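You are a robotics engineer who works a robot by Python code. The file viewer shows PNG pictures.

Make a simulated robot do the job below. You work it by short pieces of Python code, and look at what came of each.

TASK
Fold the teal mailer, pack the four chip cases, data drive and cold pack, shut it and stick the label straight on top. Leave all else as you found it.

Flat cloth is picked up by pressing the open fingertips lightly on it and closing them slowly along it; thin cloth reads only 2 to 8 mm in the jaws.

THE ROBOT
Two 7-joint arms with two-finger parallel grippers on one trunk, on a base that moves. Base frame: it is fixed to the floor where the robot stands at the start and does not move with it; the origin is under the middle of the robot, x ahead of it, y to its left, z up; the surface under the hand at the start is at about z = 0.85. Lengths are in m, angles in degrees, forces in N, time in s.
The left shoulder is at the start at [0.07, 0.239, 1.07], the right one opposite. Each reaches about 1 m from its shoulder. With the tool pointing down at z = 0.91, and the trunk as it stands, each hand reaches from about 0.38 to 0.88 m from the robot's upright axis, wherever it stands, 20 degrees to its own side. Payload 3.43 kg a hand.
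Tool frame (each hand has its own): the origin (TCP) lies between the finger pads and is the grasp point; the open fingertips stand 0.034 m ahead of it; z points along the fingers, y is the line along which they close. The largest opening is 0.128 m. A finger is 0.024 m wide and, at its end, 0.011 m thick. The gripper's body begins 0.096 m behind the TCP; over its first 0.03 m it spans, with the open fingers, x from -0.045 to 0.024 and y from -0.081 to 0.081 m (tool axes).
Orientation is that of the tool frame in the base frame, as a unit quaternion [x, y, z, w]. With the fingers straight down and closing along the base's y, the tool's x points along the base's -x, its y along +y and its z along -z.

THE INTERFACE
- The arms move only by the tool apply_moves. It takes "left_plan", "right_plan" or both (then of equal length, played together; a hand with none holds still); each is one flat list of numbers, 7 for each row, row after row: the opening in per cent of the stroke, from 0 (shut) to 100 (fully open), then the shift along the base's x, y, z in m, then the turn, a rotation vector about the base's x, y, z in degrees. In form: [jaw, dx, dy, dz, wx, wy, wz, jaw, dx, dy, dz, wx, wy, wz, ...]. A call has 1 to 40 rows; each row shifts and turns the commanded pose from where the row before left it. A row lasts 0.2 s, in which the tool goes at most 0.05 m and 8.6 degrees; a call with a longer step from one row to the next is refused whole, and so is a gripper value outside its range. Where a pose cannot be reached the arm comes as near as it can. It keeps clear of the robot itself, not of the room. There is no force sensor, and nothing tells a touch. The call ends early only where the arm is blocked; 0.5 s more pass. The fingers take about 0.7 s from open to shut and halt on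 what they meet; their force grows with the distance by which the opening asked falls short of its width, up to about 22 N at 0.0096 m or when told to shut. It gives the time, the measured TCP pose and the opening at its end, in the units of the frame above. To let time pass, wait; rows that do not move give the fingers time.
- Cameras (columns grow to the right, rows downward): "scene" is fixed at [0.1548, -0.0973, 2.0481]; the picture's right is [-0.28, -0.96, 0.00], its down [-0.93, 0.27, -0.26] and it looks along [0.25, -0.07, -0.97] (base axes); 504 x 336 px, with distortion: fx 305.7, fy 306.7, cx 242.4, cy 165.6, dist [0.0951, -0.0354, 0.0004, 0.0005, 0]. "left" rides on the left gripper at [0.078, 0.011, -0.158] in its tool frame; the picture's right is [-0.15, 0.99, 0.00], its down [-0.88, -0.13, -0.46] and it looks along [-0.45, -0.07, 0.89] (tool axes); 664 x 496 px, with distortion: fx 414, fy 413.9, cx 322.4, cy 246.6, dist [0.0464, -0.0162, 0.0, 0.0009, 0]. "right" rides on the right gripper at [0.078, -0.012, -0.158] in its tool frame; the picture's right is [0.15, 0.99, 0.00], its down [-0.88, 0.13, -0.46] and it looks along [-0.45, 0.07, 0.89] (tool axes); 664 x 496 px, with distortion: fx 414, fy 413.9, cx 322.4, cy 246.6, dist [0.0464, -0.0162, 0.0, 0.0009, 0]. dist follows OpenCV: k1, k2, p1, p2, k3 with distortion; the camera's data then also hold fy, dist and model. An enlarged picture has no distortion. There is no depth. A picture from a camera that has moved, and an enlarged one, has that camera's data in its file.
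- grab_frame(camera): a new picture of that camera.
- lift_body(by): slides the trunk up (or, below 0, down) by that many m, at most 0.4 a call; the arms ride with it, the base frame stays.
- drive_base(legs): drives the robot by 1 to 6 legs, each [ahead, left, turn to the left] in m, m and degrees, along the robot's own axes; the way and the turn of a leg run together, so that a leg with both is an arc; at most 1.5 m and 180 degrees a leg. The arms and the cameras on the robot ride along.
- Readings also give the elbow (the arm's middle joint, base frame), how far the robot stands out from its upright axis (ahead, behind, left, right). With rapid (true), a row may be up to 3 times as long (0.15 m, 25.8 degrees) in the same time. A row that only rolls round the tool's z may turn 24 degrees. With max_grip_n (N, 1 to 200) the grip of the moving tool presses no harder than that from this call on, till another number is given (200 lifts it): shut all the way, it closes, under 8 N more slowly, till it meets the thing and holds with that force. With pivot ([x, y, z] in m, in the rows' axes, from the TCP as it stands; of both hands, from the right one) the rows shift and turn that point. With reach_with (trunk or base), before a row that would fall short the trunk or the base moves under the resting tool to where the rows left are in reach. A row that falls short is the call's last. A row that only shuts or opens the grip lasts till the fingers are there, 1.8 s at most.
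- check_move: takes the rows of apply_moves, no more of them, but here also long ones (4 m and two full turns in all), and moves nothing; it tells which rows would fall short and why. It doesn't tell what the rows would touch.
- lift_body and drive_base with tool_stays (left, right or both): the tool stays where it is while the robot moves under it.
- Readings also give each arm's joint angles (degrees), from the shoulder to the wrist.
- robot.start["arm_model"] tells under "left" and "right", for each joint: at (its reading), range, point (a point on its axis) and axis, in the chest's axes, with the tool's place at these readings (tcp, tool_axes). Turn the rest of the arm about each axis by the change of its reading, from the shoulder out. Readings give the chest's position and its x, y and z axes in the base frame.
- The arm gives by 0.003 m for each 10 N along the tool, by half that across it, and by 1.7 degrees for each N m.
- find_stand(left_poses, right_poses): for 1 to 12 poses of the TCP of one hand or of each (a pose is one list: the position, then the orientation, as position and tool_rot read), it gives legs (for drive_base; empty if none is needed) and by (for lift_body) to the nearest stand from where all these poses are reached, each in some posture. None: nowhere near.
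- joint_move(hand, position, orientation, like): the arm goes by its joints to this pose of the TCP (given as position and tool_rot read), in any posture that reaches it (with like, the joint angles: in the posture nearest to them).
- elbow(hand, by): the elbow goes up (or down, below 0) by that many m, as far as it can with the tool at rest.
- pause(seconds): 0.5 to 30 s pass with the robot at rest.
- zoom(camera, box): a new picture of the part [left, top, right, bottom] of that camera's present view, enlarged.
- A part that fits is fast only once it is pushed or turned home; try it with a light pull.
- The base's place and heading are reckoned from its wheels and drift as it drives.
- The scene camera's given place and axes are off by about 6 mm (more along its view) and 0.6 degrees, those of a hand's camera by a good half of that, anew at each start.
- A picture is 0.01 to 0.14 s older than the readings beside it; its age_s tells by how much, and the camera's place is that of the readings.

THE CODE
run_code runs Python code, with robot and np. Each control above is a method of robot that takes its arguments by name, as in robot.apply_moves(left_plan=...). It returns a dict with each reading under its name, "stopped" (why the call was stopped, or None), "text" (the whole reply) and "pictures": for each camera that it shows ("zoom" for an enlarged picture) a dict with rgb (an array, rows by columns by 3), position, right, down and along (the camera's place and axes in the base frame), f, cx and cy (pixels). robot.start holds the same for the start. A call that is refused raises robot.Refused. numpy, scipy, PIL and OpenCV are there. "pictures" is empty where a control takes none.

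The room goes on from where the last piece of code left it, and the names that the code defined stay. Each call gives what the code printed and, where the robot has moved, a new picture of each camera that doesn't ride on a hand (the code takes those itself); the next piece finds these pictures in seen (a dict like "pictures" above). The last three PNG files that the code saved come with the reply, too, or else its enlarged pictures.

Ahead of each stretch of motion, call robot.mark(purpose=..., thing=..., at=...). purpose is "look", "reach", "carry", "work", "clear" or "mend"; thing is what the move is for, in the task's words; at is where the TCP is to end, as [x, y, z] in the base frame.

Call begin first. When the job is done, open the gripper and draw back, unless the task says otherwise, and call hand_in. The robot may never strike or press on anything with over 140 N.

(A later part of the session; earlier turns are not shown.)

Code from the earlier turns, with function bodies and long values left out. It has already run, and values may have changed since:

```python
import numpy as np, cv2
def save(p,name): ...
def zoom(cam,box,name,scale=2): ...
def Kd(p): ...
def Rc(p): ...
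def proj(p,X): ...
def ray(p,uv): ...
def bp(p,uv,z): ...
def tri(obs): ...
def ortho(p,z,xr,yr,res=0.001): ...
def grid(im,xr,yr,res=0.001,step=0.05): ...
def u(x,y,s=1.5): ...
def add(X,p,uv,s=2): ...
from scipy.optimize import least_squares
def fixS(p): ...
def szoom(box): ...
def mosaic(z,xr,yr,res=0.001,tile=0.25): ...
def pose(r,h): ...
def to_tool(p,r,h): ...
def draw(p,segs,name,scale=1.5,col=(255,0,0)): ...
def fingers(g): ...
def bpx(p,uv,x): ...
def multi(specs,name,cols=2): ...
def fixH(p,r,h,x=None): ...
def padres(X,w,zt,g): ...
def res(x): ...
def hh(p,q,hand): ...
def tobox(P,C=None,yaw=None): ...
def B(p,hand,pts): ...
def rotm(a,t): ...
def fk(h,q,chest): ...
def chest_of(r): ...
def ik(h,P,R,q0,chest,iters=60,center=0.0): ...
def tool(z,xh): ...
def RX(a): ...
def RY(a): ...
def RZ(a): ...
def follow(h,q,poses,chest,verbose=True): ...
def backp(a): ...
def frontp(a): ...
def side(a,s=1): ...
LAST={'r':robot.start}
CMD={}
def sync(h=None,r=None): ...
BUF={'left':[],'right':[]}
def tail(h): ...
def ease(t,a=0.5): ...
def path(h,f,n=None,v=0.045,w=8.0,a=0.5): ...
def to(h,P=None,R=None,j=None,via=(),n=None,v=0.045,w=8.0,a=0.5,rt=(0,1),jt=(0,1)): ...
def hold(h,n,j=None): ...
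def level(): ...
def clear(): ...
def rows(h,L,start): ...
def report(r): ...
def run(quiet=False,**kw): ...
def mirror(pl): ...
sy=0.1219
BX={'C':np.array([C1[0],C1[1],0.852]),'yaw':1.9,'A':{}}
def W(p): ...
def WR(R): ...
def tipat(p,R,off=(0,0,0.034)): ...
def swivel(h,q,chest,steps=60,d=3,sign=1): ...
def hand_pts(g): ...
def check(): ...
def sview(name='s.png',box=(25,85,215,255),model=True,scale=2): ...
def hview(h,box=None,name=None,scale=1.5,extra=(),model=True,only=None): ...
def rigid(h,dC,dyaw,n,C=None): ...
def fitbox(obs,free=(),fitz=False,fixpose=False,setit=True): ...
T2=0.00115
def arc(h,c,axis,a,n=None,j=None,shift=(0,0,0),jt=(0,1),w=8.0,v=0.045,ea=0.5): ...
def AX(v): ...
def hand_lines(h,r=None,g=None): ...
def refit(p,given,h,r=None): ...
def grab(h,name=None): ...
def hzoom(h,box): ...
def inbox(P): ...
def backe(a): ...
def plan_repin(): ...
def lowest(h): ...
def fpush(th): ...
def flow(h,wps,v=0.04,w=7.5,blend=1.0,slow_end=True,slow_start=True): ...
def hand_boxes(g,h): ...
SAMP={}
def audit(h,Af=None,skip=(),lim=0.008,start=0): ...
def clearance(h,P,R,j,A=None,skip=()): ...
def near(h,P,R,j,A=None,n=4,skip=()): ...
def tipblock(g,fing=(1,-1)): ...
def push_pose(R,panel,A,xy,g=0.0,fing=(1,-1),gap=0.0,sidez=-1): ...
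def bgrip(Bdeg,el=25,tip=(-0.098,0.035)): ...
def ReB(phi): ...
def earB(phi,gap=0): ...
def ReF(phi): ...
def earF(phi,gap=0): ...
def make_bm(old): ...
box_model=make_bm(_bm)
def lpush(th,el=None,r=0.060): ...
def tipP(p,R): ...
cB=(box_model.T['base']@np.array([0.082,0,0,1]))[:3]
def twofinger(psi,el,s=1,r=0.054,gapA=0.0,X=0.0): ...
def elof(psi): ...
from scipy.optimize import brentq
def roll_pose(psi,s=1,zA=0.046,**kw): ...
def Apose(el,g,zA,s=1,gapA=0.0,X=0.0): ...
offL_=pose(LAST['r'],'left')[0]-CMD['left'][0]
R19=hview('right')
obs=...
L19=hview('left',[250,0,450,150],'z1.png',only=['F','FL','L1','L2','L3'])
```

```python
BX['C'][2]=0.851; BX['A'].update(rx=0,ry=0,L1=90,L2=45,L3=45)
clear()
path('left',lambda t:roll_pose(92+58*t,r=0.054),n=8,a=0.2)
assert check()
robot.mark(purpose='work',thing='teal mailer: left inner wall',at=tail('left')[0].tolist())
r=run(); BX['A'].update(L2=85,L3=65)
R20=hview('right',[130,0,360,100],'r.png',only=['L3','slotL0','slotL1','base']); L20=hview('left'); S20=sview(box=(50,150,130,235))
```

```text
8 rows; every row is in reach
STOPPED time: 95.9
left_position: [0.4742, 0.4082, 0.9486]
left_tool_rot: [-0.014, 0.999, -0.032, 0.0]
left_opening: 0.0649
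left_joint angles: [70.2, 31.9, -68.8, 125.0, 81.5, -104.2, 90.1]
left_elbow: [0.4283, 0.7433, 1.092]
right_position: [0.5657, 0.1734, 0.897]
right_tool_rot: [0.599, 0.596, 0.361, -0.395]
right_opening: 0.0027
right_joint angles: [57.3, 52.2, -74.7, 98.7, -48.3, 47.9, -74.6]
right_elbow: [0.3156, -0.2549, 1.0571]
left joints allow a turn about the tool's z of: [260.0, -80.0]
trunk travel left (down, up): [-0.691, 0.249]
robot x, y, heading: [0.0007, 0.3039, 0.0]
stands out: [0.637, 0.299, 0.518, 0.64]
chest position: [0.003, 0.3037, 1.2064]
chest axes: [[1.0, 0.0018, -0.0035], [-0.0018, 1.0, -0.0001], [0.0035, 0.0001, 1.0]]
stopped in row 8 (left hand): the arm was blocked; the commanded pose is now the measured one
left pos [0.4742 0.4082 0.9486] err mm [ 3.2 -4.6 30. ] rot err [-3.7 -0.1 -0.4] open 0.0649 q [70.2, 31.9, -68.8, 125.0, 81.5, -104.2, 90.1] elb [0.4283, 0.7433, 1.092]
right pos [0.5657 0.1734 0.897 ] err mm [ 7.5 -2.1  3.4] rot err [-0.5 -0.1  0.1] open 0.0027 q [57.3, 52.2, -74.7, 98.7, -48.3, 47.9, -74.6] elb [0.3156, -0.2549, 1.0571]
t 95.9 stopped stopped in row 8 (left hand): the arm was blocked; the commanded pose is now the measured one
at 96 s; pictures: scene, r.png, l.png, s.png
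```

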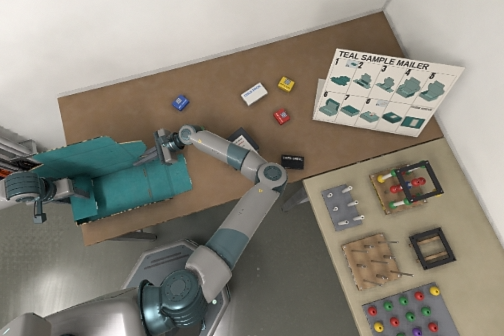

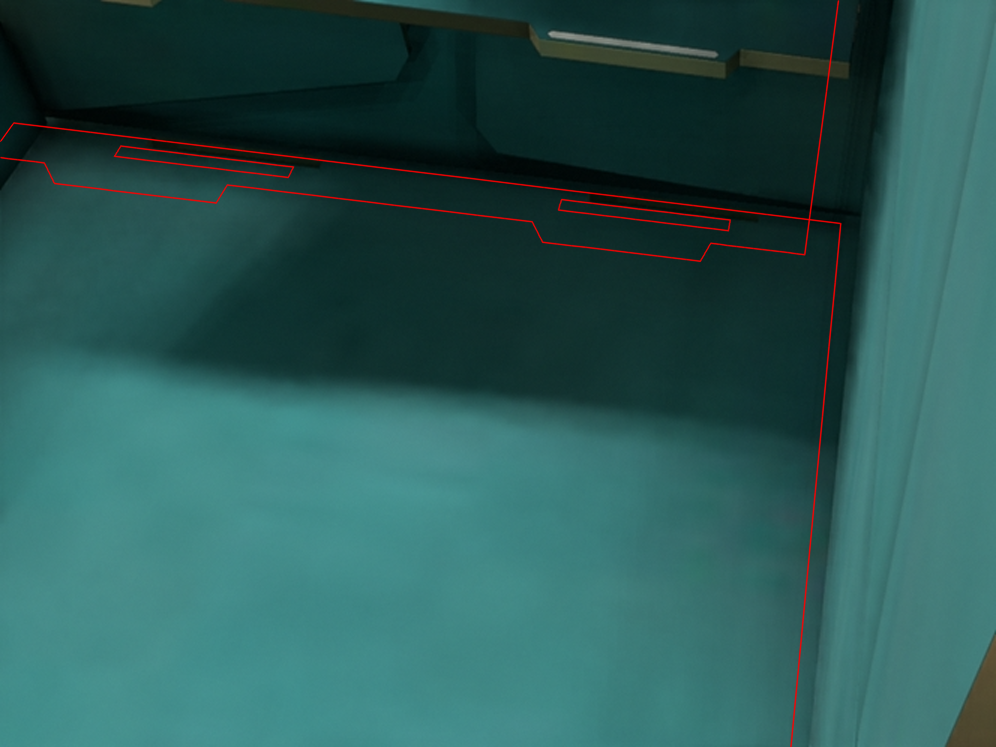

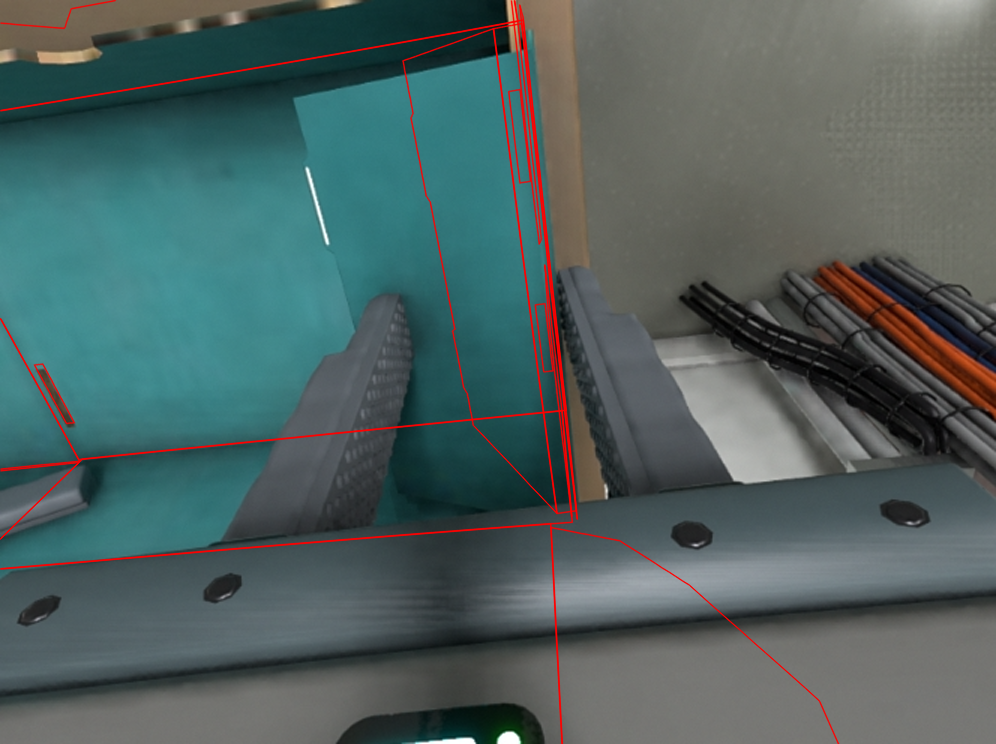

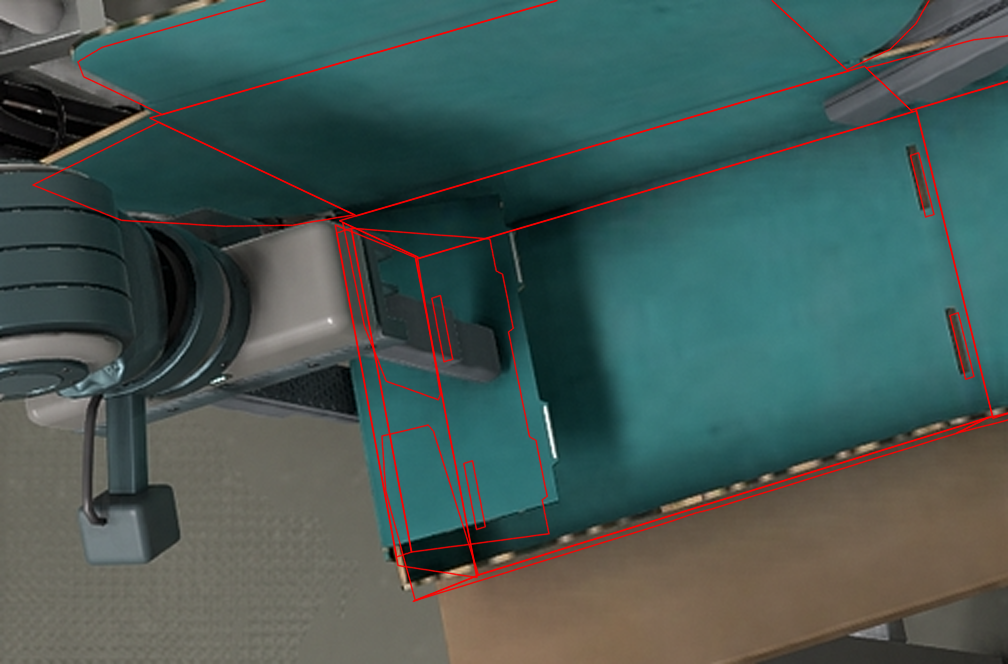

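```python
sync(); CMD['left']=(CMD['left'][0],CMD['left'][1],0.0649/0.00128); CMD['right']=(CMD['right'][0],CMD['right'][1],0.)
R20a=hview('right',[90,0,250,90],'z1.png',model=False)
L20a=hview('left',[280,0,400,90],'z2.png',model=False)
L20b=hview('left',[230,270,400,370],'z3.png',model=False)
```

```text
at 96 s; pictures: z1.png, z2.png, z3.png
```

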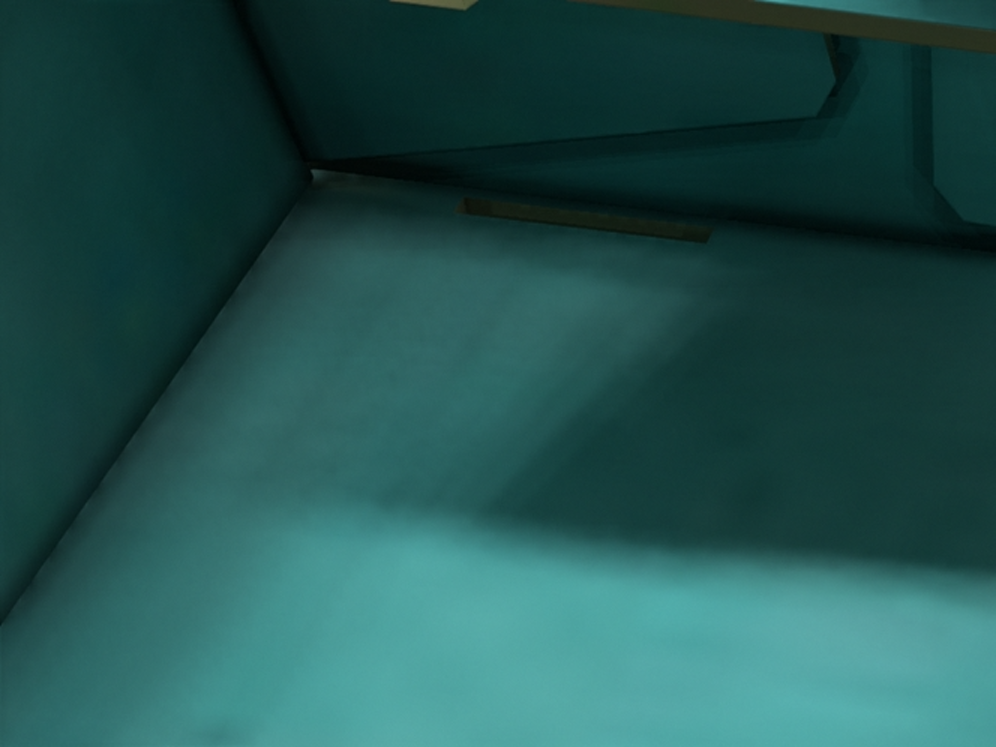

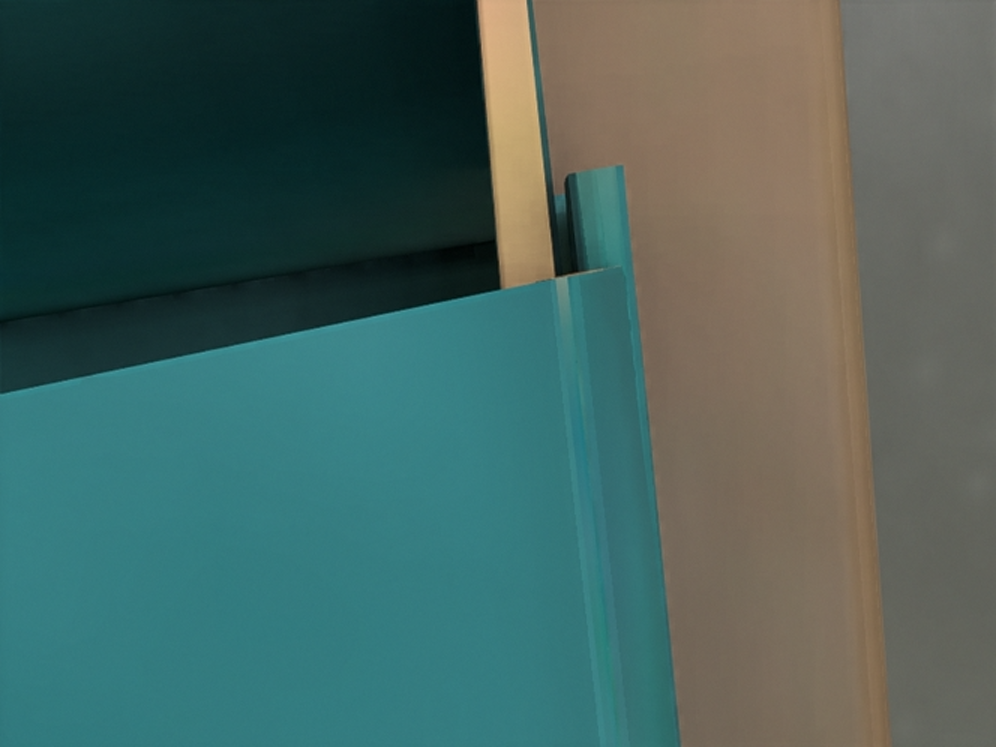

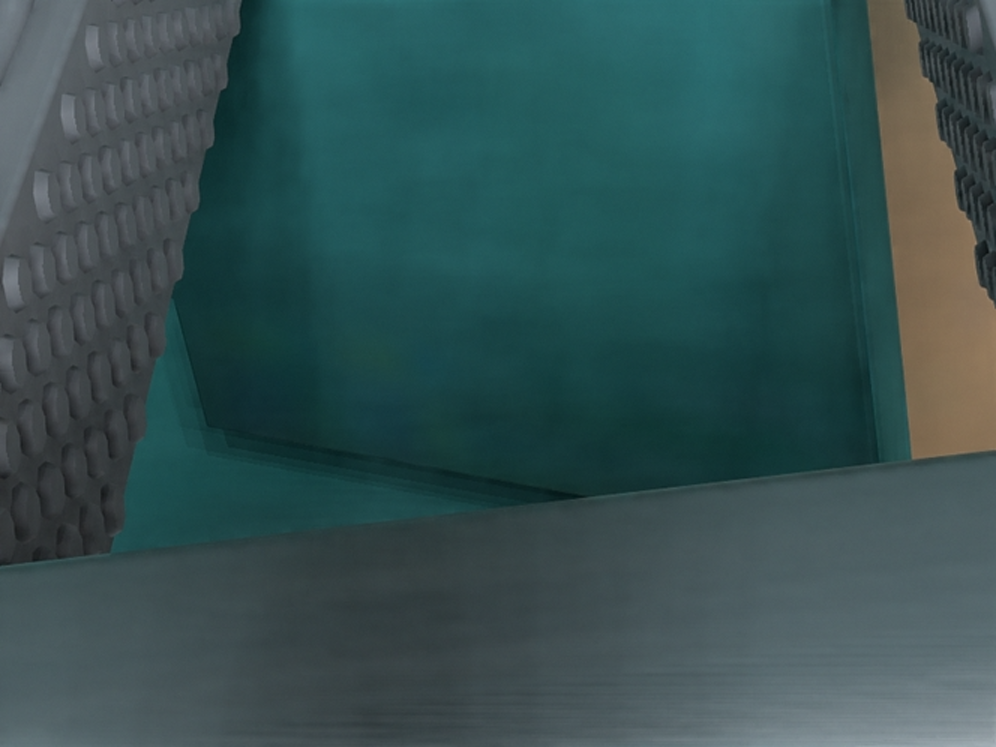

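```python
obs=[(R20a,u(*q),n,xy) for q,n,xy in[((462,205),'base',(-.060,sy,T2)),((709,235),'base',(-.0264,sy,T2)),((817,117),'FL',(-.0855,.199,T2)),((962,220),'BL',(.0855,.199,T2))]]
obs+=[(R20,u(*q),n,xy) for q,n,xy in[((848,70),'L3',(.076,.2835)),((548,34),'L3',(.030,.285,-T2)),((717,54),'L3',(.056,.285,-T2))]]
obs+=[(L20,u(*q),n,xy) for q,n,xy in[((293,99),'L3',(-.076,.2835,-T2)),((307,168),'L3',(-.056,.285,-T2)),((328,244),'L3',(-.030,.285,-T2)),((40,365),'base',(.0264,-sy,T2)),((72,426),'base',(.060,-sy,T2)),((97,48),'F',(-.157,.011))]]
obs+=[(L20a,u(*q),n,xy) for q,n,xy in[((596,168),'L1',(-.083,.2045)),((560,279),'L3',(-.079,.2117,-T2))]]
obs+=[(S20,u(*q,2),n,xy) for q,n,xy in[((403,587),'F',(-.157,.126)),((388,549),'L1',(-.083,.2045)),((912,147),'base',(.060,-sy,T2)),((966,376),'base',(-.060,-sy,T2))]]
fitbox(obs,free=('rx','ry','L1','L2','L3','F','FL','B','BL'),fitz=True)
hview('left'); hview('right'); S20=sview(box=(50,150,130,235))
```

```text
C [0.4787 0.3028 0.8509] yaw 1.17 {'rx': 0.3, 'ry': 0.1, 'L1': 90.2, 'L2': -185.3, 'L3': 284.1, 'F': 79.2, 'FL': 90.1, 'B': 84.6, 'BL': 96.6} res mm [ 0.3  0.1  0.6  0.2  0.4  0.2  1.5  0.1  0.1  0.9 -0.8 -0.2 -0.1  0.4 -0.6 -0.7 -0.5 -0.2 -0.3  1.6  0.9  1.6  0.2 -0.  -2.3 -2.1  0.4 -0.   2.
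 -0.7 -0.6 -3.2  1.2  2.4  0.1  1.7 -1.2 -0.7]
at 96 s; pictures: l.png, r.png, s.png
```

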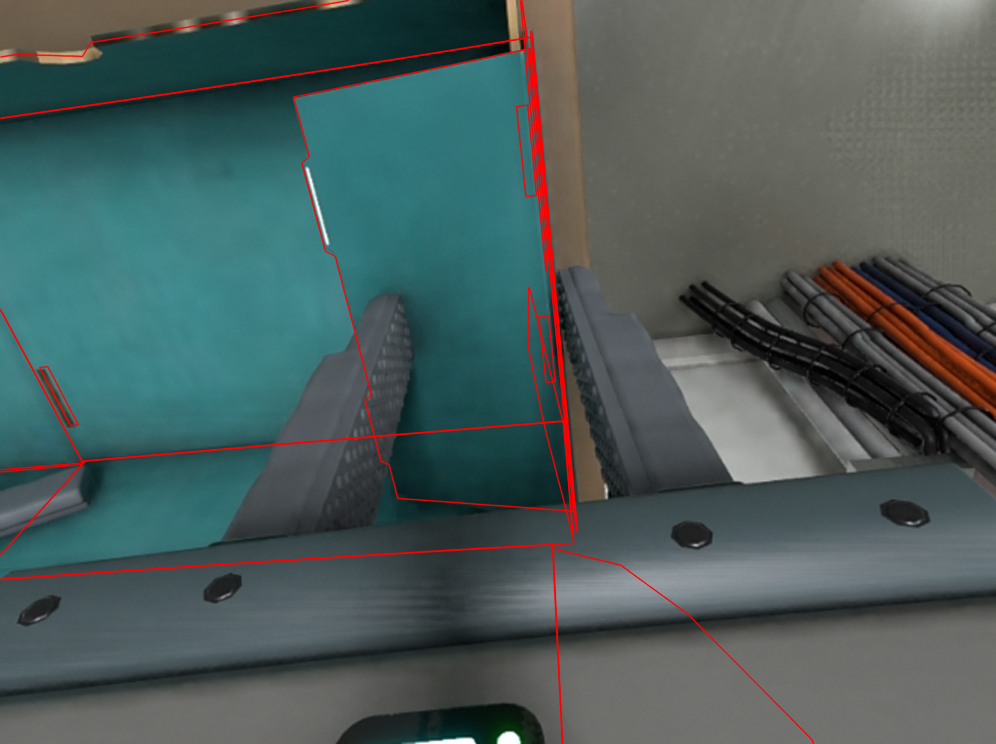

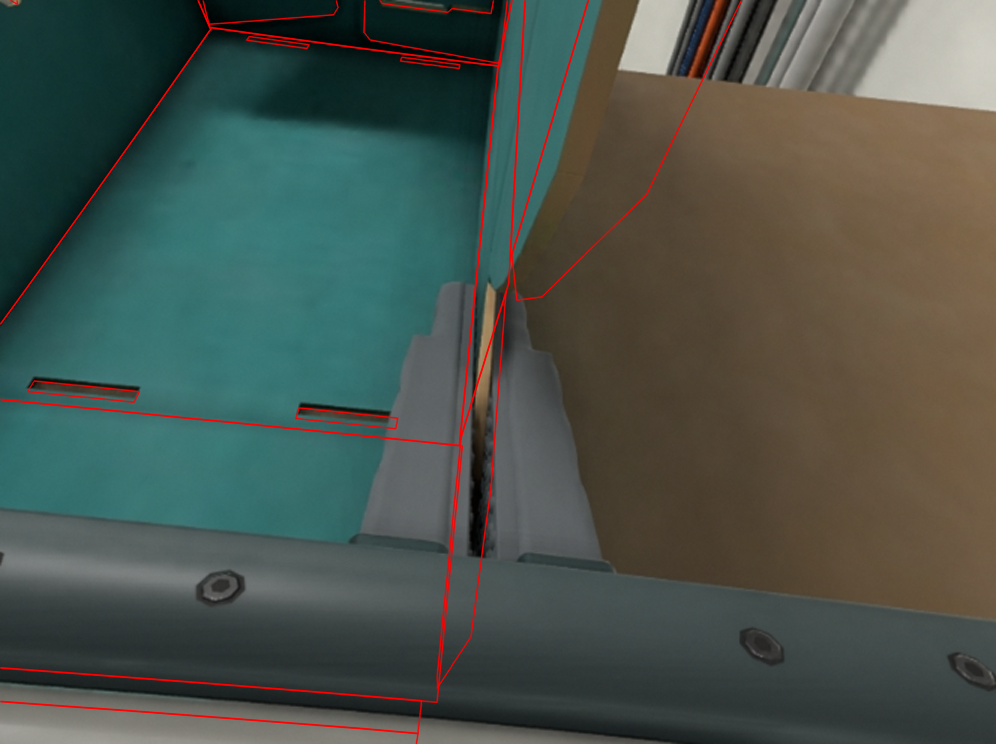

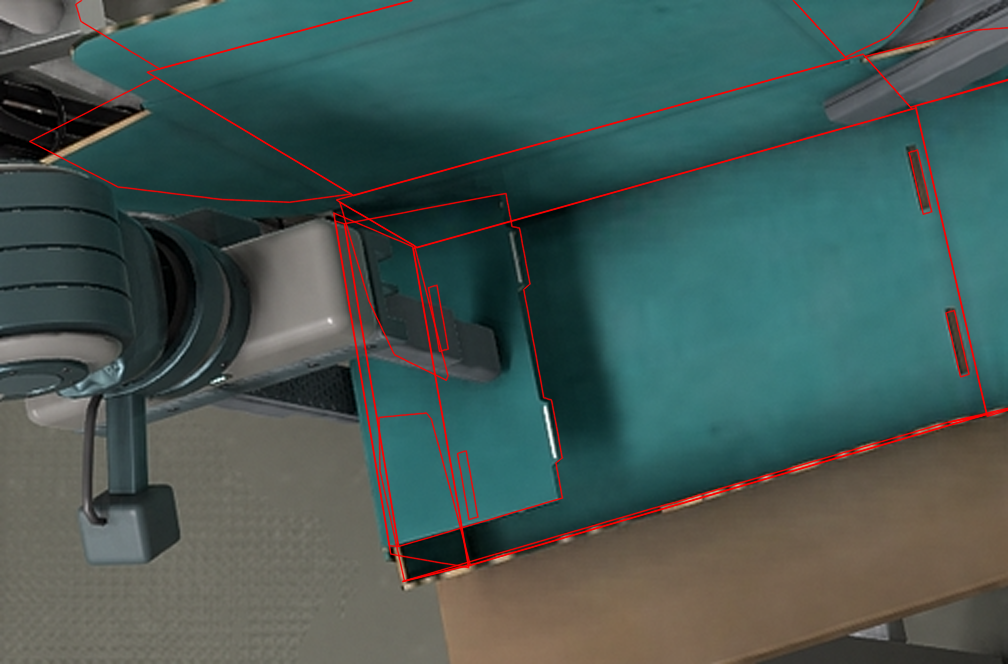

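```python
YS=0.209
def box_model(C,yaw,A=None):
    a=dict(rx=0,ry=0,F=0,B=0,lid=0,tuck=0,dL=0,dR=0,FL=0,FR=0,BL=0,BR=0,L1=0,L2=0,L3=0,R1=0,R2=0,R3=0); a.update(A or {})
    def T(par,p,ax,deg):
        p=np.array([p[0],p[1],T2]); R=rotm(ax,np.radians(deg)); M=np.eye(4); M[:3,:3]=R; M[:3,3]=p-R@p; return par@M
    base=np.eye(4); base[:3,:3]=rotm([0,0,1],np.radians(yaw))@rotm([1,0,0],np.radians(a['rx']))@rotm([0,1,0],np.radians(a['ry'])); base[:3,3]=C
    out={}; Ts={}; X_,Y_=[1,0,0],[0,1,0]
    def put(n,M,pl):
        P=np.array([[x,y,0,1] for x,y in pl+[pl[0]]])@M.T; out[n]=P[:,:3]; Ts[n]=M
    put('base',base,[[-.082,-.128],[-.082,.128],[.082,.128],[.082,-.128]])
    F=T(base,[-.082,0],Y_,a['F']); Bk=T(base,[.082,0],Y_,-a['B'])
    put('F',F,[[-.082,-.126],[-.157,-.126],[-.157,-.011],[-.146,0],[-.157,.011],[-.157,.126],[-.082,.126]]); put('B',Bk,[[.082,-.126],[.158,-.126],[.158,.126],[.082,.126]])
    Ld=T(Bk,[.158,0],Y_,-a['lid']); put('lid',Ld,[[.158,-.118],[.319,-.118],[.319,.118],[.158,.118]])
    put('tuck',T(Ld,[.319,0],Y_,-a['tuck']),[[.319,-.113],[.370,-.113],[.383,-.107],[.389,-.094],[.389,.094],[.383,.107],[.370,.113],[.319,.113]])
    for s,n in((1,'L'),(-1,'R')):
        m=lambda pl:[[x,s*y] for x,y in pl]
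        put('d'+n,T(Ld,[0,s*.118],X_,s*a['d'+n]),m([[.160,.118],[.166,.140],[.19,.161],[.229,.1845],[.289,.1845],[.313,.118]]))
        ear=[[.0847,.126],[.0855,.199],[.089,.2025],[.1387,.2025],[.151,.1777],[.155,.126]]
        put('F'+n,T(F,[0,s*.1252],X_,s*a['F'+n]),m([[-x,y] for x,y in ear])); put('B'+n,T(Bk,[0,s*.1252],X_,s*a['B'+n]),m(ear))
        S1=T(base,[0,s*.128],X_,s*a[n+'1']); put(n+'1',S1,m([[-.083,.128],[-.083,.2045],[.083,.2045],[.083,.128]]))
        S2=T(S1,[0,s*.2045],X_,s*a[n+'2']); put(n+'2',S2,m([[-.079,.2045],[-.079,YS],[.079,YS],[.079,.2045]]))
        S3=T(S2,[0,s*YS],X_,s*a[n+'3']); put(n+'3',S3,m([[-.079,YS],[-.076,.2835],[-.059,.2835],[-.0574,.2866],[-.029,.2866],[-.027,.2835],[.027,.2835],[.029,.2866],[.0574,.2866],[.059,.2835],[.076,.2835],[.079,YS]]))
        for k,t in((0,1),(1,-1)): put('slot%s%d'%(n,k),base,m([[t*.0264,.1197],[t*.060,.1197],[t*.060,.124],[t*.0264,.124]])); out['slot%s%d'%(n,k)]+=base[:3,2]*T2
    box_model.T=Ts
    return out
obs=[(p,uv,n,((-.079,YS,-T2) if (n=='L3' and xy[1]==.2117) else xy)) for p,uv,n,xy in obs]
BX['A'].update(L2=30,L3=80,B=88,BL=90,rx=0,ry=0); BX['C'][2]=0.851
fitbox(obs,free=('L1','L2','L3','F','FL','BL'))
hview('left',[280,0,400,90],'z1.png',only=['F','FL','L1','L2','L3']); S20=sview(box=(50,150,130,235))
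```

```text
C [0.4787 0.3031 0.851 ] yaw 1.17 {'L1': 91.6, 'L2': -9.5, 'L3': 117.4, 'F': 79.9, 'FL': 90.7, 'BL': 91.6} res mm [ 0.6  0.8  0.8  0.8  1.5  0.8  1.   0.3 -0.   0.5 -0.9 -0.  -0.2  0.5 -0.5 -0.9 -0.3 -0.4 -0.1  1.4  0.4  2.1 -0.3  0.6 -2.4 -2.6  0.4 -0.2  1.2
 -0.6 -1.5 -2.7  1.   2.6 -0.5  1.5 -1.6 -0.7]
at 96 s; pictures: z1.png, s.png
```

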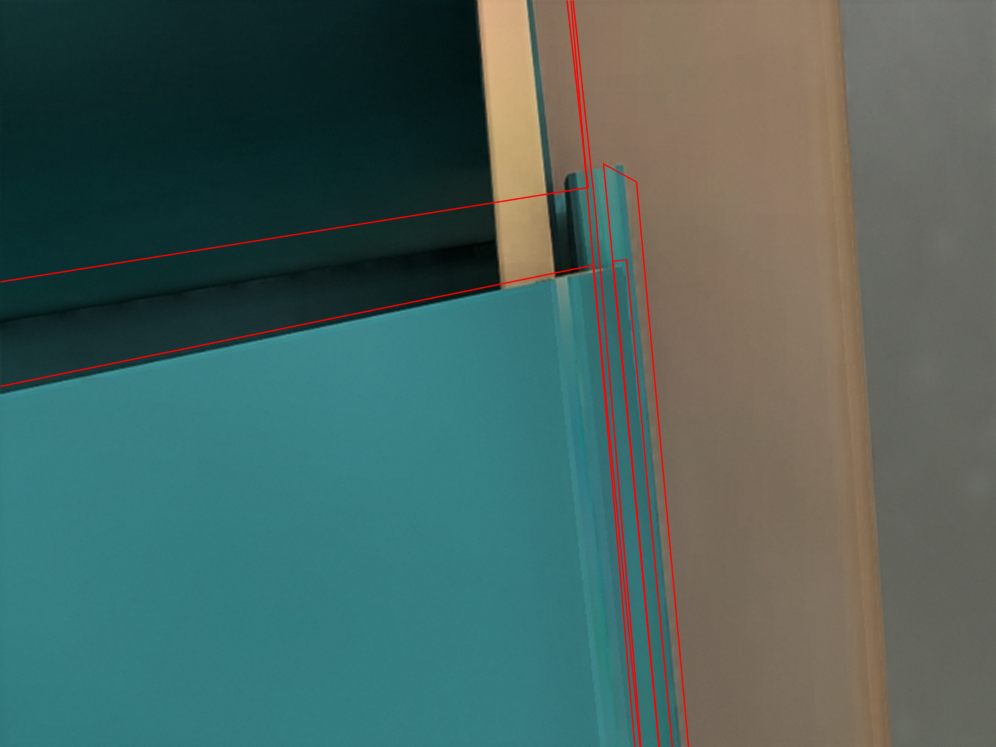

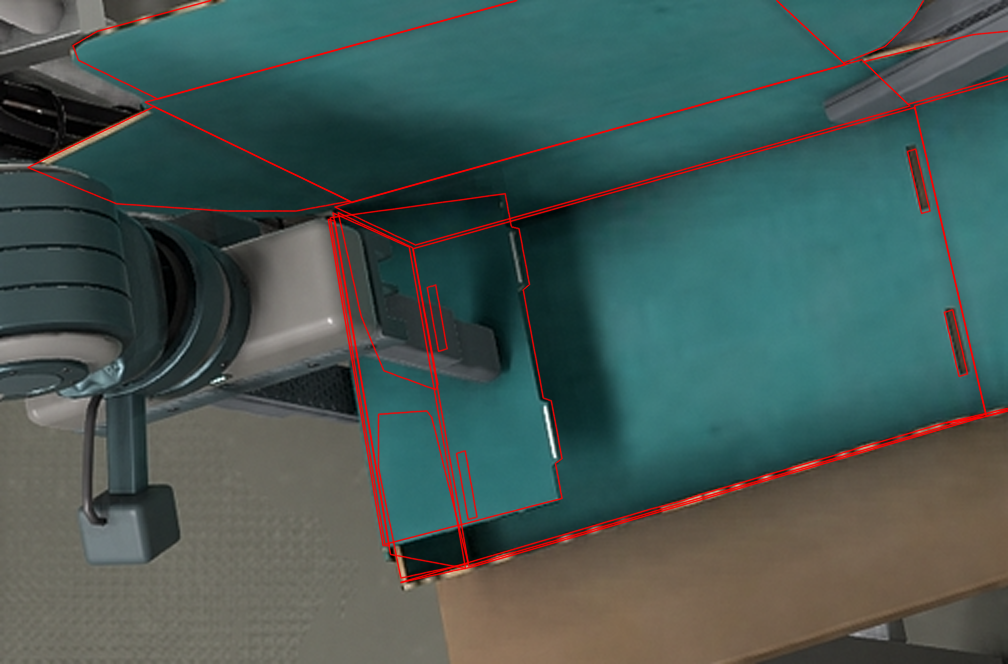

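```python
BX['A'].update(L1=90.5,L2=25,L3=83,F=79,FL=90,BL=90)
for n in('L2','L3','R2','R3'):
    pl=box_model(np.zeros(3),0,{})[n]; c=(pl[:-1,:2]*1000).astype(np.float32); pts=[]
    for a,b in zip(pl[:-1],pl[1:]): pts+=list(np.linspace(a,b,int(np.linalg.norm(b-a)/0.003)+2))
    pts+=[[x,y,0] for x in np.arange(pl[:,0].min(),pl[:,0].max(),0.005) for y in np.arange(pl[:,1].min(),pl[:,1].max(),0.005) if cv2.pointPolygonTest(c,(float(x*1000),float(y*1000)),False)>0]
    SAMP[n]=np.array(pts)
def split(psi): 
    a=max(min(psi/2,25),psi-90); return a,psi-a
def corner_pose(psi,gam,XA,YA,zA=0.056,r=0.056,s=1):
    n='L' if s==1 else 'R'; a2,a3=split(psi); A=dict(BX['A']); A.update({n+'1':90,n+'2':a2,n+'3':a3})
    box_model(BX['C'],BX['yaw'],A); Mi=np.linalg.inv(box_model.T[n+'3'])
    def mk(el,g,z):
        R=WR(RZ(s*gam)*side(el,s)); return W([XA,s*YA,z])-R.apply([0,s*g/2,0.034]),R
    def res(el,g,z):
        P,R=mk(el,g,z); Q=(P+R.apply(tipblock(g,(-s,))))@Mi[:3,:3].T+Mi[:3,3]
        return [(-Q[:,2]).min()-T2,s*Q[:,1].mean()-(YS+r)]
    so=least_squares(lambda x:res(x[0],x[1],zA),[60,0.07],x_scale=[1,0.001]); el,g=so.x; z=zA
    if el>90 or psi>125:
        so=least_squares(lambda x:res(90,x[1],x[0]),[0.04,0.05],x_scale=[0.001,0.001]); z,g=so.x; el=90
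    P,R=mk(el,g,z); return P,R,g/0.00128
K=[('unl',*corner_pose(88,0,0,0.1305)),('mid',*corner_pose(88,10,-0.05,0.1326)),('hook',*corner_pose(88,20,-0.090,0.132)),('push',*corner_pose(88,50,-0.0835,0.1285)),('110',*corner_pose(110,50,-0.0835,0.1285)),('140',*corner_pose(140,50,-0.0835,0.1285)),('170',*corner_pose(170,50,-0.0835,0.1285)),('180',*corner_pose(180,50,-0.0835,0.1285))]
for n,P,R,j in K: print(n,np.round(inbox(P),3),np.round(R.as_matrix()[:,2],2),round(j*1.28,1))
for st in[(-0.0,0.304,0.14),(-0.10,0.304,0.14),(-0.14,0.304,0.14)]:
    ch=(np.array([st[0],st[1],1.068+st[2]]),np.eye(3)); print(st)
    follow('left',LAST['r']['left_joint angles'],[k[:3] for k in K],ch)
    follow('right',LAST['r']['right_joint angles'],[('r',*CMD['right'][:2])],ch)
```

```text
unl [-0.     0.118  0.101] [ 0.01 -0.47 -0.88] 63.7
mid [-0.048  0.119  0.101] [ 0.09 -0.44 -0.89] 66.4
hook [-0.085  0.117  0.102] [ 0.16 -0.41 -0.9 ] 68.5
push [-0.059  0.108  0.103] [ 0.26 -0.21 -0.94] 91.3
110 [-0.055  0.104  0.096] [ 0.11 -0.09 -0.99] 86.0
140 [-0.056  0.105  0.079] [ 0.  0. -1.] 72.0
170 [-0.068  0.116  0.059] [ 0.  0. -1.] 40.3
180 [-0.074  0.12   0.055] [ 0.  0. -1.] 25.7
(-0.0, 0.304, 0.14)
unl        err 0.0 [ 73.  50. -78. 126.  88. -69.  75.] elbow [0.36 0.85 1.13]
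mid        err 0.0 [ 73.  51. -79. 138.  78. -69.  97.] elbow [0.35 0.86 1.13]
hook       err 17.5 [ 74.  50. -81. 144.  71. -72. 116.] elbow [0.35 0.85 1.13]
push       err 17.8 [ 75.  39. -80. 144.  67. -91. 153.] elbow [0.41 0.79 1.12]
110        err 0.0 [ 84.  35. -89. 137.  78. -88. 153.] elbow [0.43 0.76 1.17]
140        err 0.0 [ 90.  32. -98. 132.  85. -84. 151.] elbow [0.45 0.74 1.21]
170        err 0.0 [ 86.  34. -97. 134.  81. -85. 152.] elbow [0.44 0.75 1.18]
180        err 0.0 [ 84.  34. -96. 135.  80. -87. 152.] elbow [0.44 0.76 1.17]
r          err 0.0 [ 57.  51. -74.  97. -49.  49. -75.] elbow [ 0.32 -0.25  1.05]
(-0.1, 0.304, 0.14)
unl        err 0.0 [ 75.  44. -77. 107.  94. -71.  62.] elbow [0.29 0.81 1.13]
mid        err 0.0 [ 75.  47. -79. 120.  85. -69.  82.] elbow [0.27 0.83 1.14]
hook       err 0.0 [ 75.  48. -80. 130.  77. -70. 102.] elbow [0.27 0.84 1.14]
push       err 0.0 [ 78.  40. -81. 128.  69. -83. 139.] elbow [0.31 0.79 1.14]
110        err 0.0 [ 85.  35. -89. 120.  80. -85. 137.] elbow [0.33 0.76 1.18]
140        err 0.0 [ 89.  31. -96. 114.  87. -84. 134.] elbow [0.35 0.74 1.2 ]
170        err 0.0 [ 88.  33. -98. 117.  85. -83. 136.] elbow [0.34 0.75 1.19]
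180        err 0.0 [ 87.  33. -98. 118.  84. -82. 136.] elbow [0.34 0.75 1.19]
r          err 0.0 [ 61.  40. -71.  74. -47.  61. -80.] elbow [ 0.28 -0.19  1.05]
(-0.14, 0.304, 0.14)
unl        err 0.0 [ 77.  41. -79.  99.  96. -70.  56.] elbow [0.26 0.8  1.14]
mid        err 0.0 [ 77.  45. -80. 113.  88. -68.  77.] elbow [0.25 0.82 1.14]
hook       err 0.0 [ 77.  47. -81. 123.  79. -68.  97.] elbow [0.24 0.83 1.14]
push       err 0.0 [ 80.  39. -83. 121.  71. -81. 133.] elbow [0.27 0.79 1.15]
110        err 0.0 [ 86.  34. -89. 113.  81. -83. 131.] elbow [0.3  0.75 1.18]
140        err 0.0 [ 89.  30. -96. 107.  88. -84. 128.] elbow [0.31 0.73 1.2 ]
170        err 0.0 [ 88.  31. -98. 109.  86. -82. 129.] elbow [0.31 0.74 1.2 ]
180        err 0.0 [ 88.  32. -98. 110.  85. -82. 130.] elbow [0.31 0.74 1.19]
r          err 0.0 [ 63.  35. -70.  62. -46.  66. -84.] elbow [ 0.26 -0.15  1.05]
at 96 s; pictures: none, as the robot has not moved
```

```python
clear(); to('left',*K[0][1:],n=4); assert check()
robot.mark(purpose='mend',thing='teal mailer: left inner wall',at=K[0][1].tolist())
r=run()
before={h:pose(r,h) for h in CMD}
r=robot.drive_base(legs=[[-0.085,0,0]],tool_stays='both'); LAST['r']=r; report(r); print(r['robot x, y, heading'])
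BX['A'].update(L2=25,L3=63)
R21=hview('right'); L21=hview('left'); S21=sview(box=(50,150,130,235))
```

```text
4 rows; every row is in reach
left pos [0.4739 0.4217 0.9543] err mm [-2.3  0.3  2.3] rot err [ 1.4 -0.3  0.1] open 0.0649 q [61.5, 46.0, -61.5, 128.1, 84.1, -81.1, 77.0] elb [0.3546, 0.8311, 1.0735]
right pos [0.5652 0.1732 0.8969] err mm [-0.5 -0.2 -0.1] rot err [-0.4 -0.3 -0.3] open 0.0026 q [56.9, 52.2, -74.9, 98.8, -48.8, 47.4, -74.8] elb [0.3145, -0.2532, 1.0615]
t 97.5 stopped None
left pos [0.4754 0.4198 0.9536] err mm [-0.8 -1.6  1.6] rot err [ 1.4 -0.3  0.1] open 0.0642 q [64.1, 41.2, -61.3, 112.3, 86.2, -82.2, 66.0] elb [0.2988, 0.8036, 1.0767]
right pos [0.5659 0.1733 0.8969] err mm [ 0.2 -0.1 -0.1] rot err [-0.4 -0.  -0.3] open 0.0026 q [60.2, 43.1, -72.3, 80.2, -46.6, 57.4, -79.0] elb [0.2764, -0.2043, 1.0537]
t 100.1 stopped None
[-0.0851, 0.3051, 0.1]
at 100 s; pictures: scene, r.png, l.png, s.png
```

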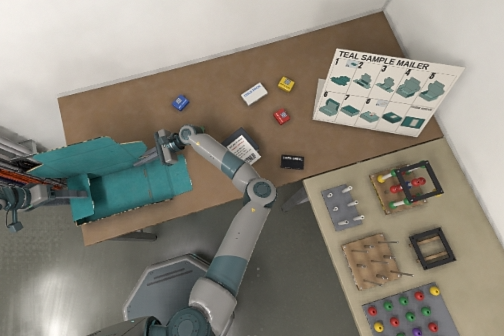

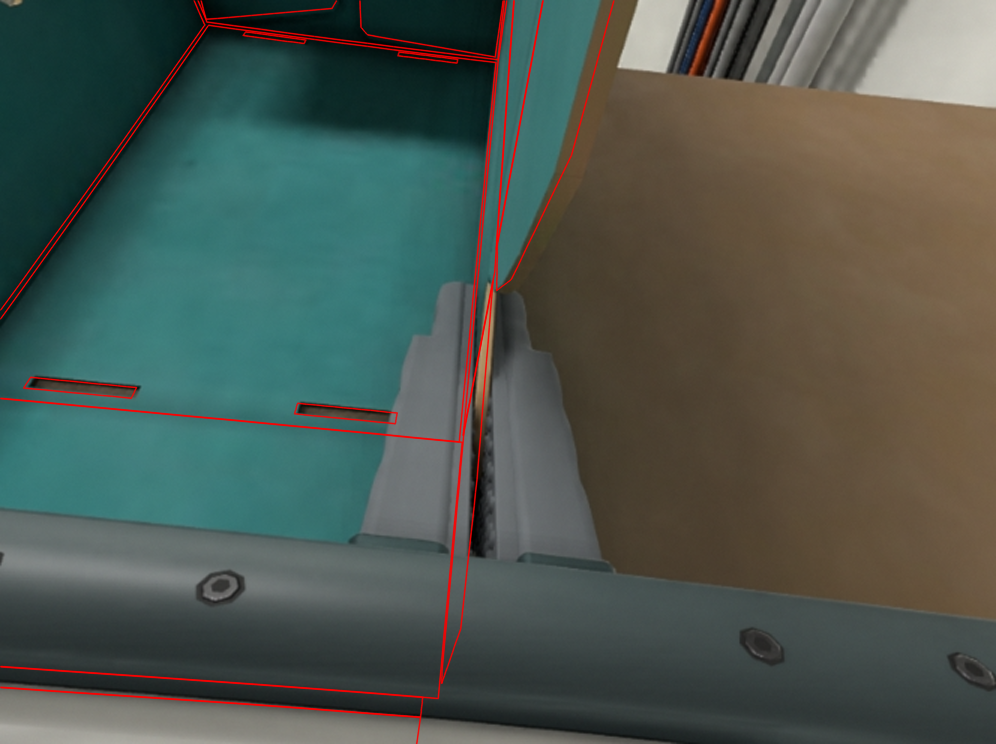

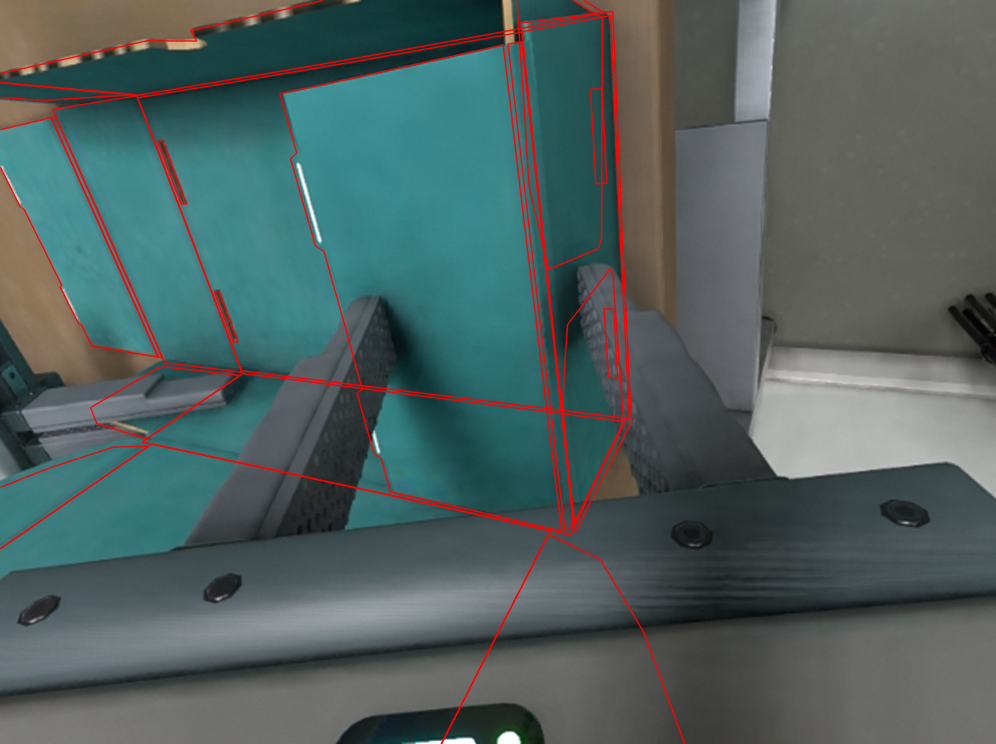

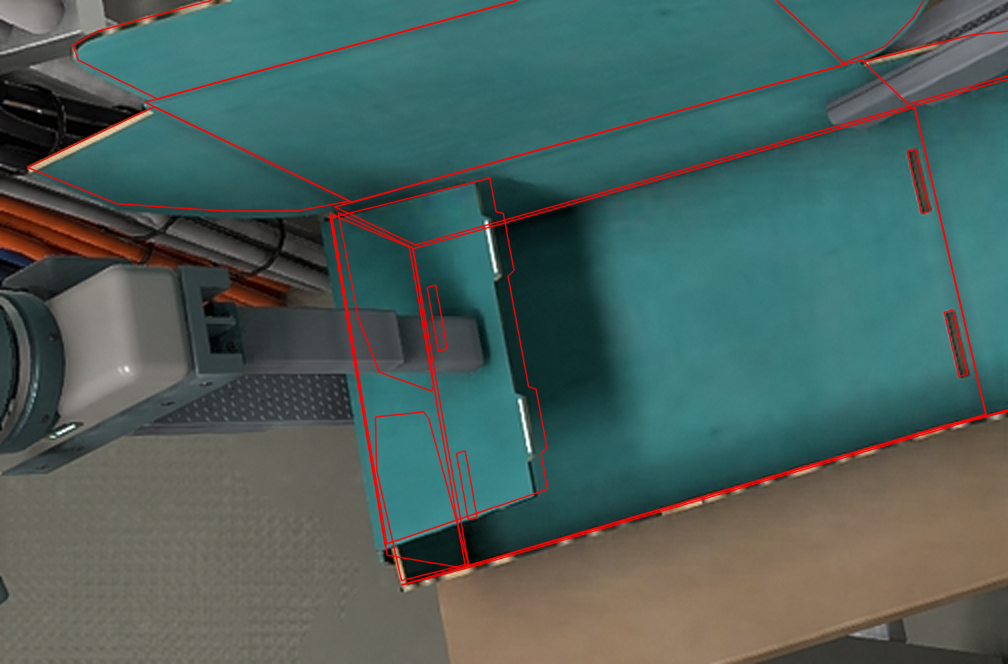

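```python
sync('left'); CMD['left']=(CMD['left'][0],CMD['left'][1],0.0642/0.00128)
clear()
flow('left',[corner_pose(84,5,-0.02,0.1325)+(2,),corner_pose(84,20,-0.090,0.134)+(4,)],v=0.02)
assert check()
robot.mark(purpose='mend',thing='teal mailer: front left corner',at=tail('left')[0].tolist())
r=run(); BX['A'].update(L2=25,L3=59)
L22=hview('left',extra=hand_lines('left')); L22z=hview('left',[300,110,460,260],'z1.png',model=False); S22=sview(box=(50,150,130,235))
```

```text
7 rows; every row is in reach
left pos [0.393  0.4213 0.9552] err mm [1.5 0.5 1.3] rot err [ 0.1 -0.1  0.1] open 0.0719 q [59.0, 46.7, -60.1, 134.5, 73.1, -80.9, 101.1] elb [0.2635, 0.8356, 1.064]
right pos [0.566  0.1731 0.8969] err mm [ 0.3 -0.3 -0.1] rot err [-0.5  0.1  0.2] open 0.0026 q [60.3, 42.9, -72.4, 79.8, -46.5, 58.0, -79.2] elb [0.2816, -0.2051, 1.0559]
t 102.2 stopped None
at 102 s; pictures: scene, l.png, z1.png, s.png
```

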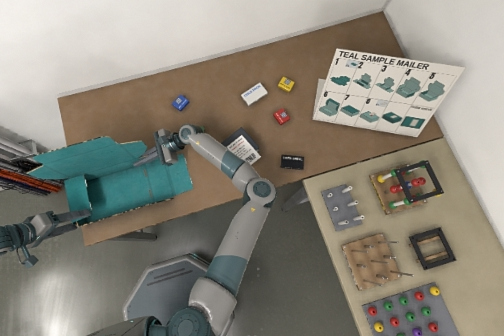

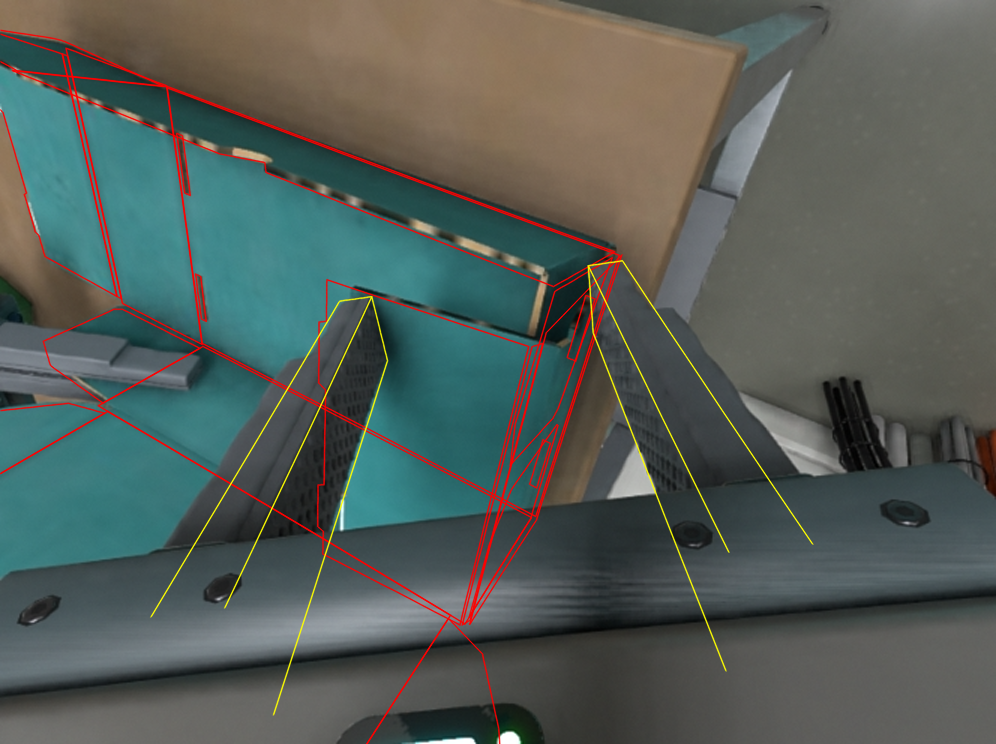

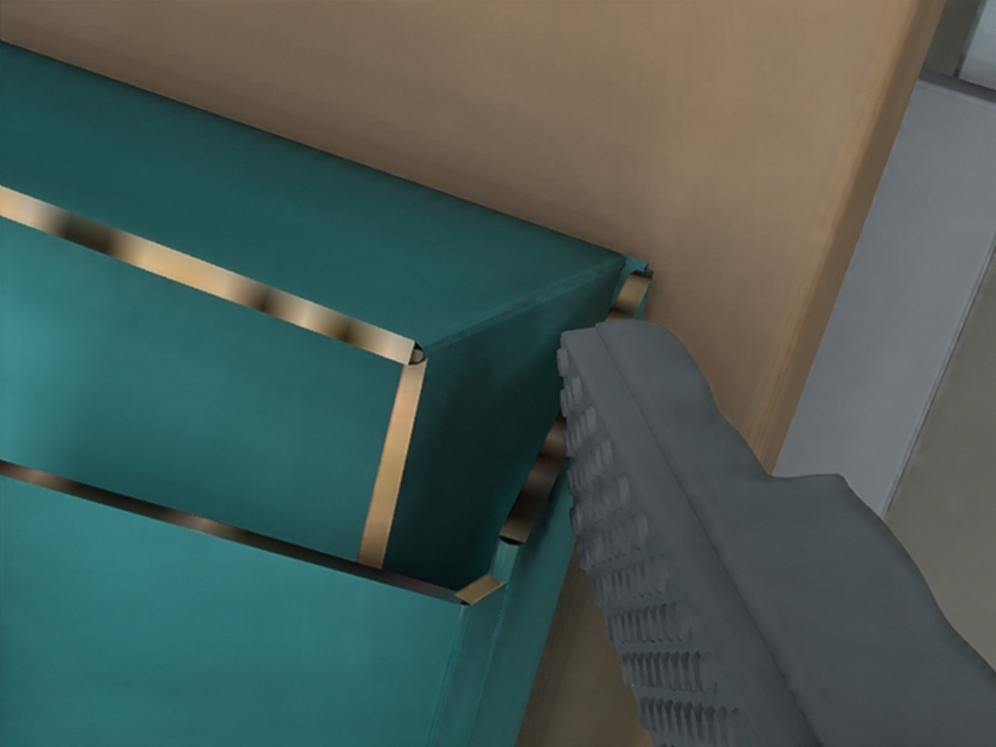

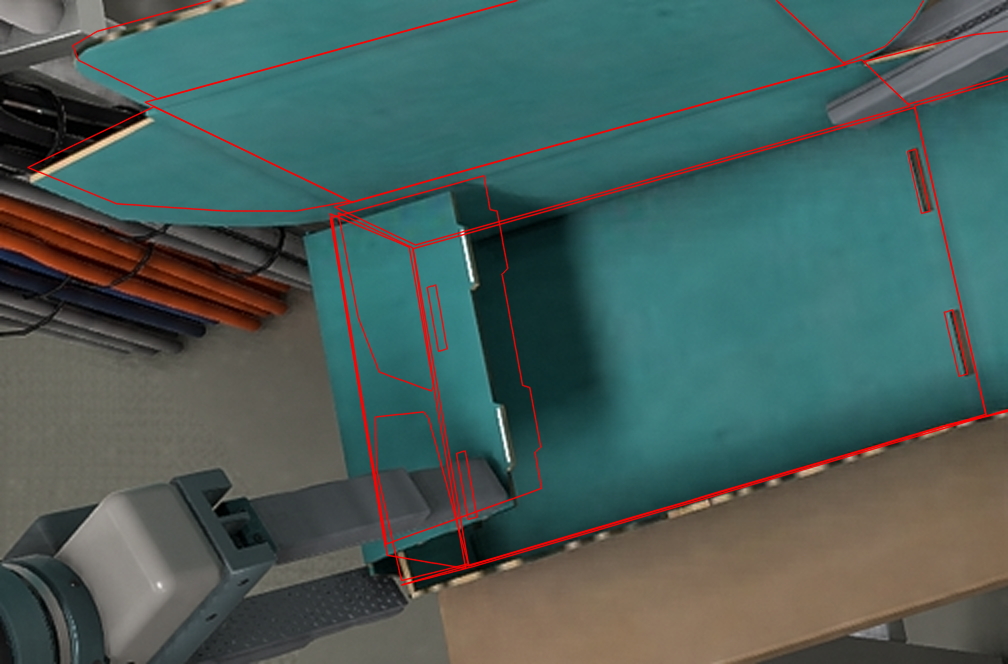

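```python
R22=grab('right')
obs=[(L22z,u(*q),n,xy) for q,n,xy in[((412,352),'F',(-.157,.1245)),((512,541),'L1',(-.083,.2045)),((640,272),'L1',(-.083,.129))]]
obs+=[(L22,u(*q),n,xy) for q,n,xy in[((352,289),'L3',(-.076,.2835)),((181,135),'base',(-.060,-sy,T2)),((188,194),'base',(-.0264,-sy,T2)),((199,275),'base',(.0264,-sy,T2)),((205,320),'base',(.060,-sy,T2)),((267,167),'F',(-.157,.011)),((343,500),'L3',(.030,.285,-T2))]]
obs+=[(S22,u(*q,2),n,xy) for q,n,xy in[((412,596),'F',(-.157,.1245)),((452,193),'L3',(.076,.2835))]]
fitbox(obs,free=('L1','L3','F'))
P,R=pose(LAST['r'],'left'); g=LAST['r']['left_opening']
print('A edge',inbox(P+R.apply([[.012,g/2,.034],[-.012,g/2,.034]])),'B edge',inbox(P+R.apply([[.012,-g/2,.034],[-.012,-g/2,.034]])))
hview('left',[300,110,460,260],'z1.png',only=['F','FL','L1','L2','L3'],extra=hand_lines('left'));
```

```text
C [0.4769 0.3033 0.851 ] yaw 2.30 {'L1': 81.7, 'L3': 66.5, 'F': 78.6} res mm [ 0.9 -0.9  2.   0.9  3.3 -1.2 -0.3 -1.5 -2.  -0.2 -0.8  0.4 -0.3  0.7  0.1  1.  -2.1 -1.3 -0.5  0.1 -1.2 -1.8  0.4 -1.9]
A edge [[-0.0955  0.1322  0.0572]
 [-0.0728  0.14    0.0573]] B edge [[-0.0749  0.0722  0.0912]
 [-0.0522  0.0801  0.0912]]
at 102 s; pictures: z1.png
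```

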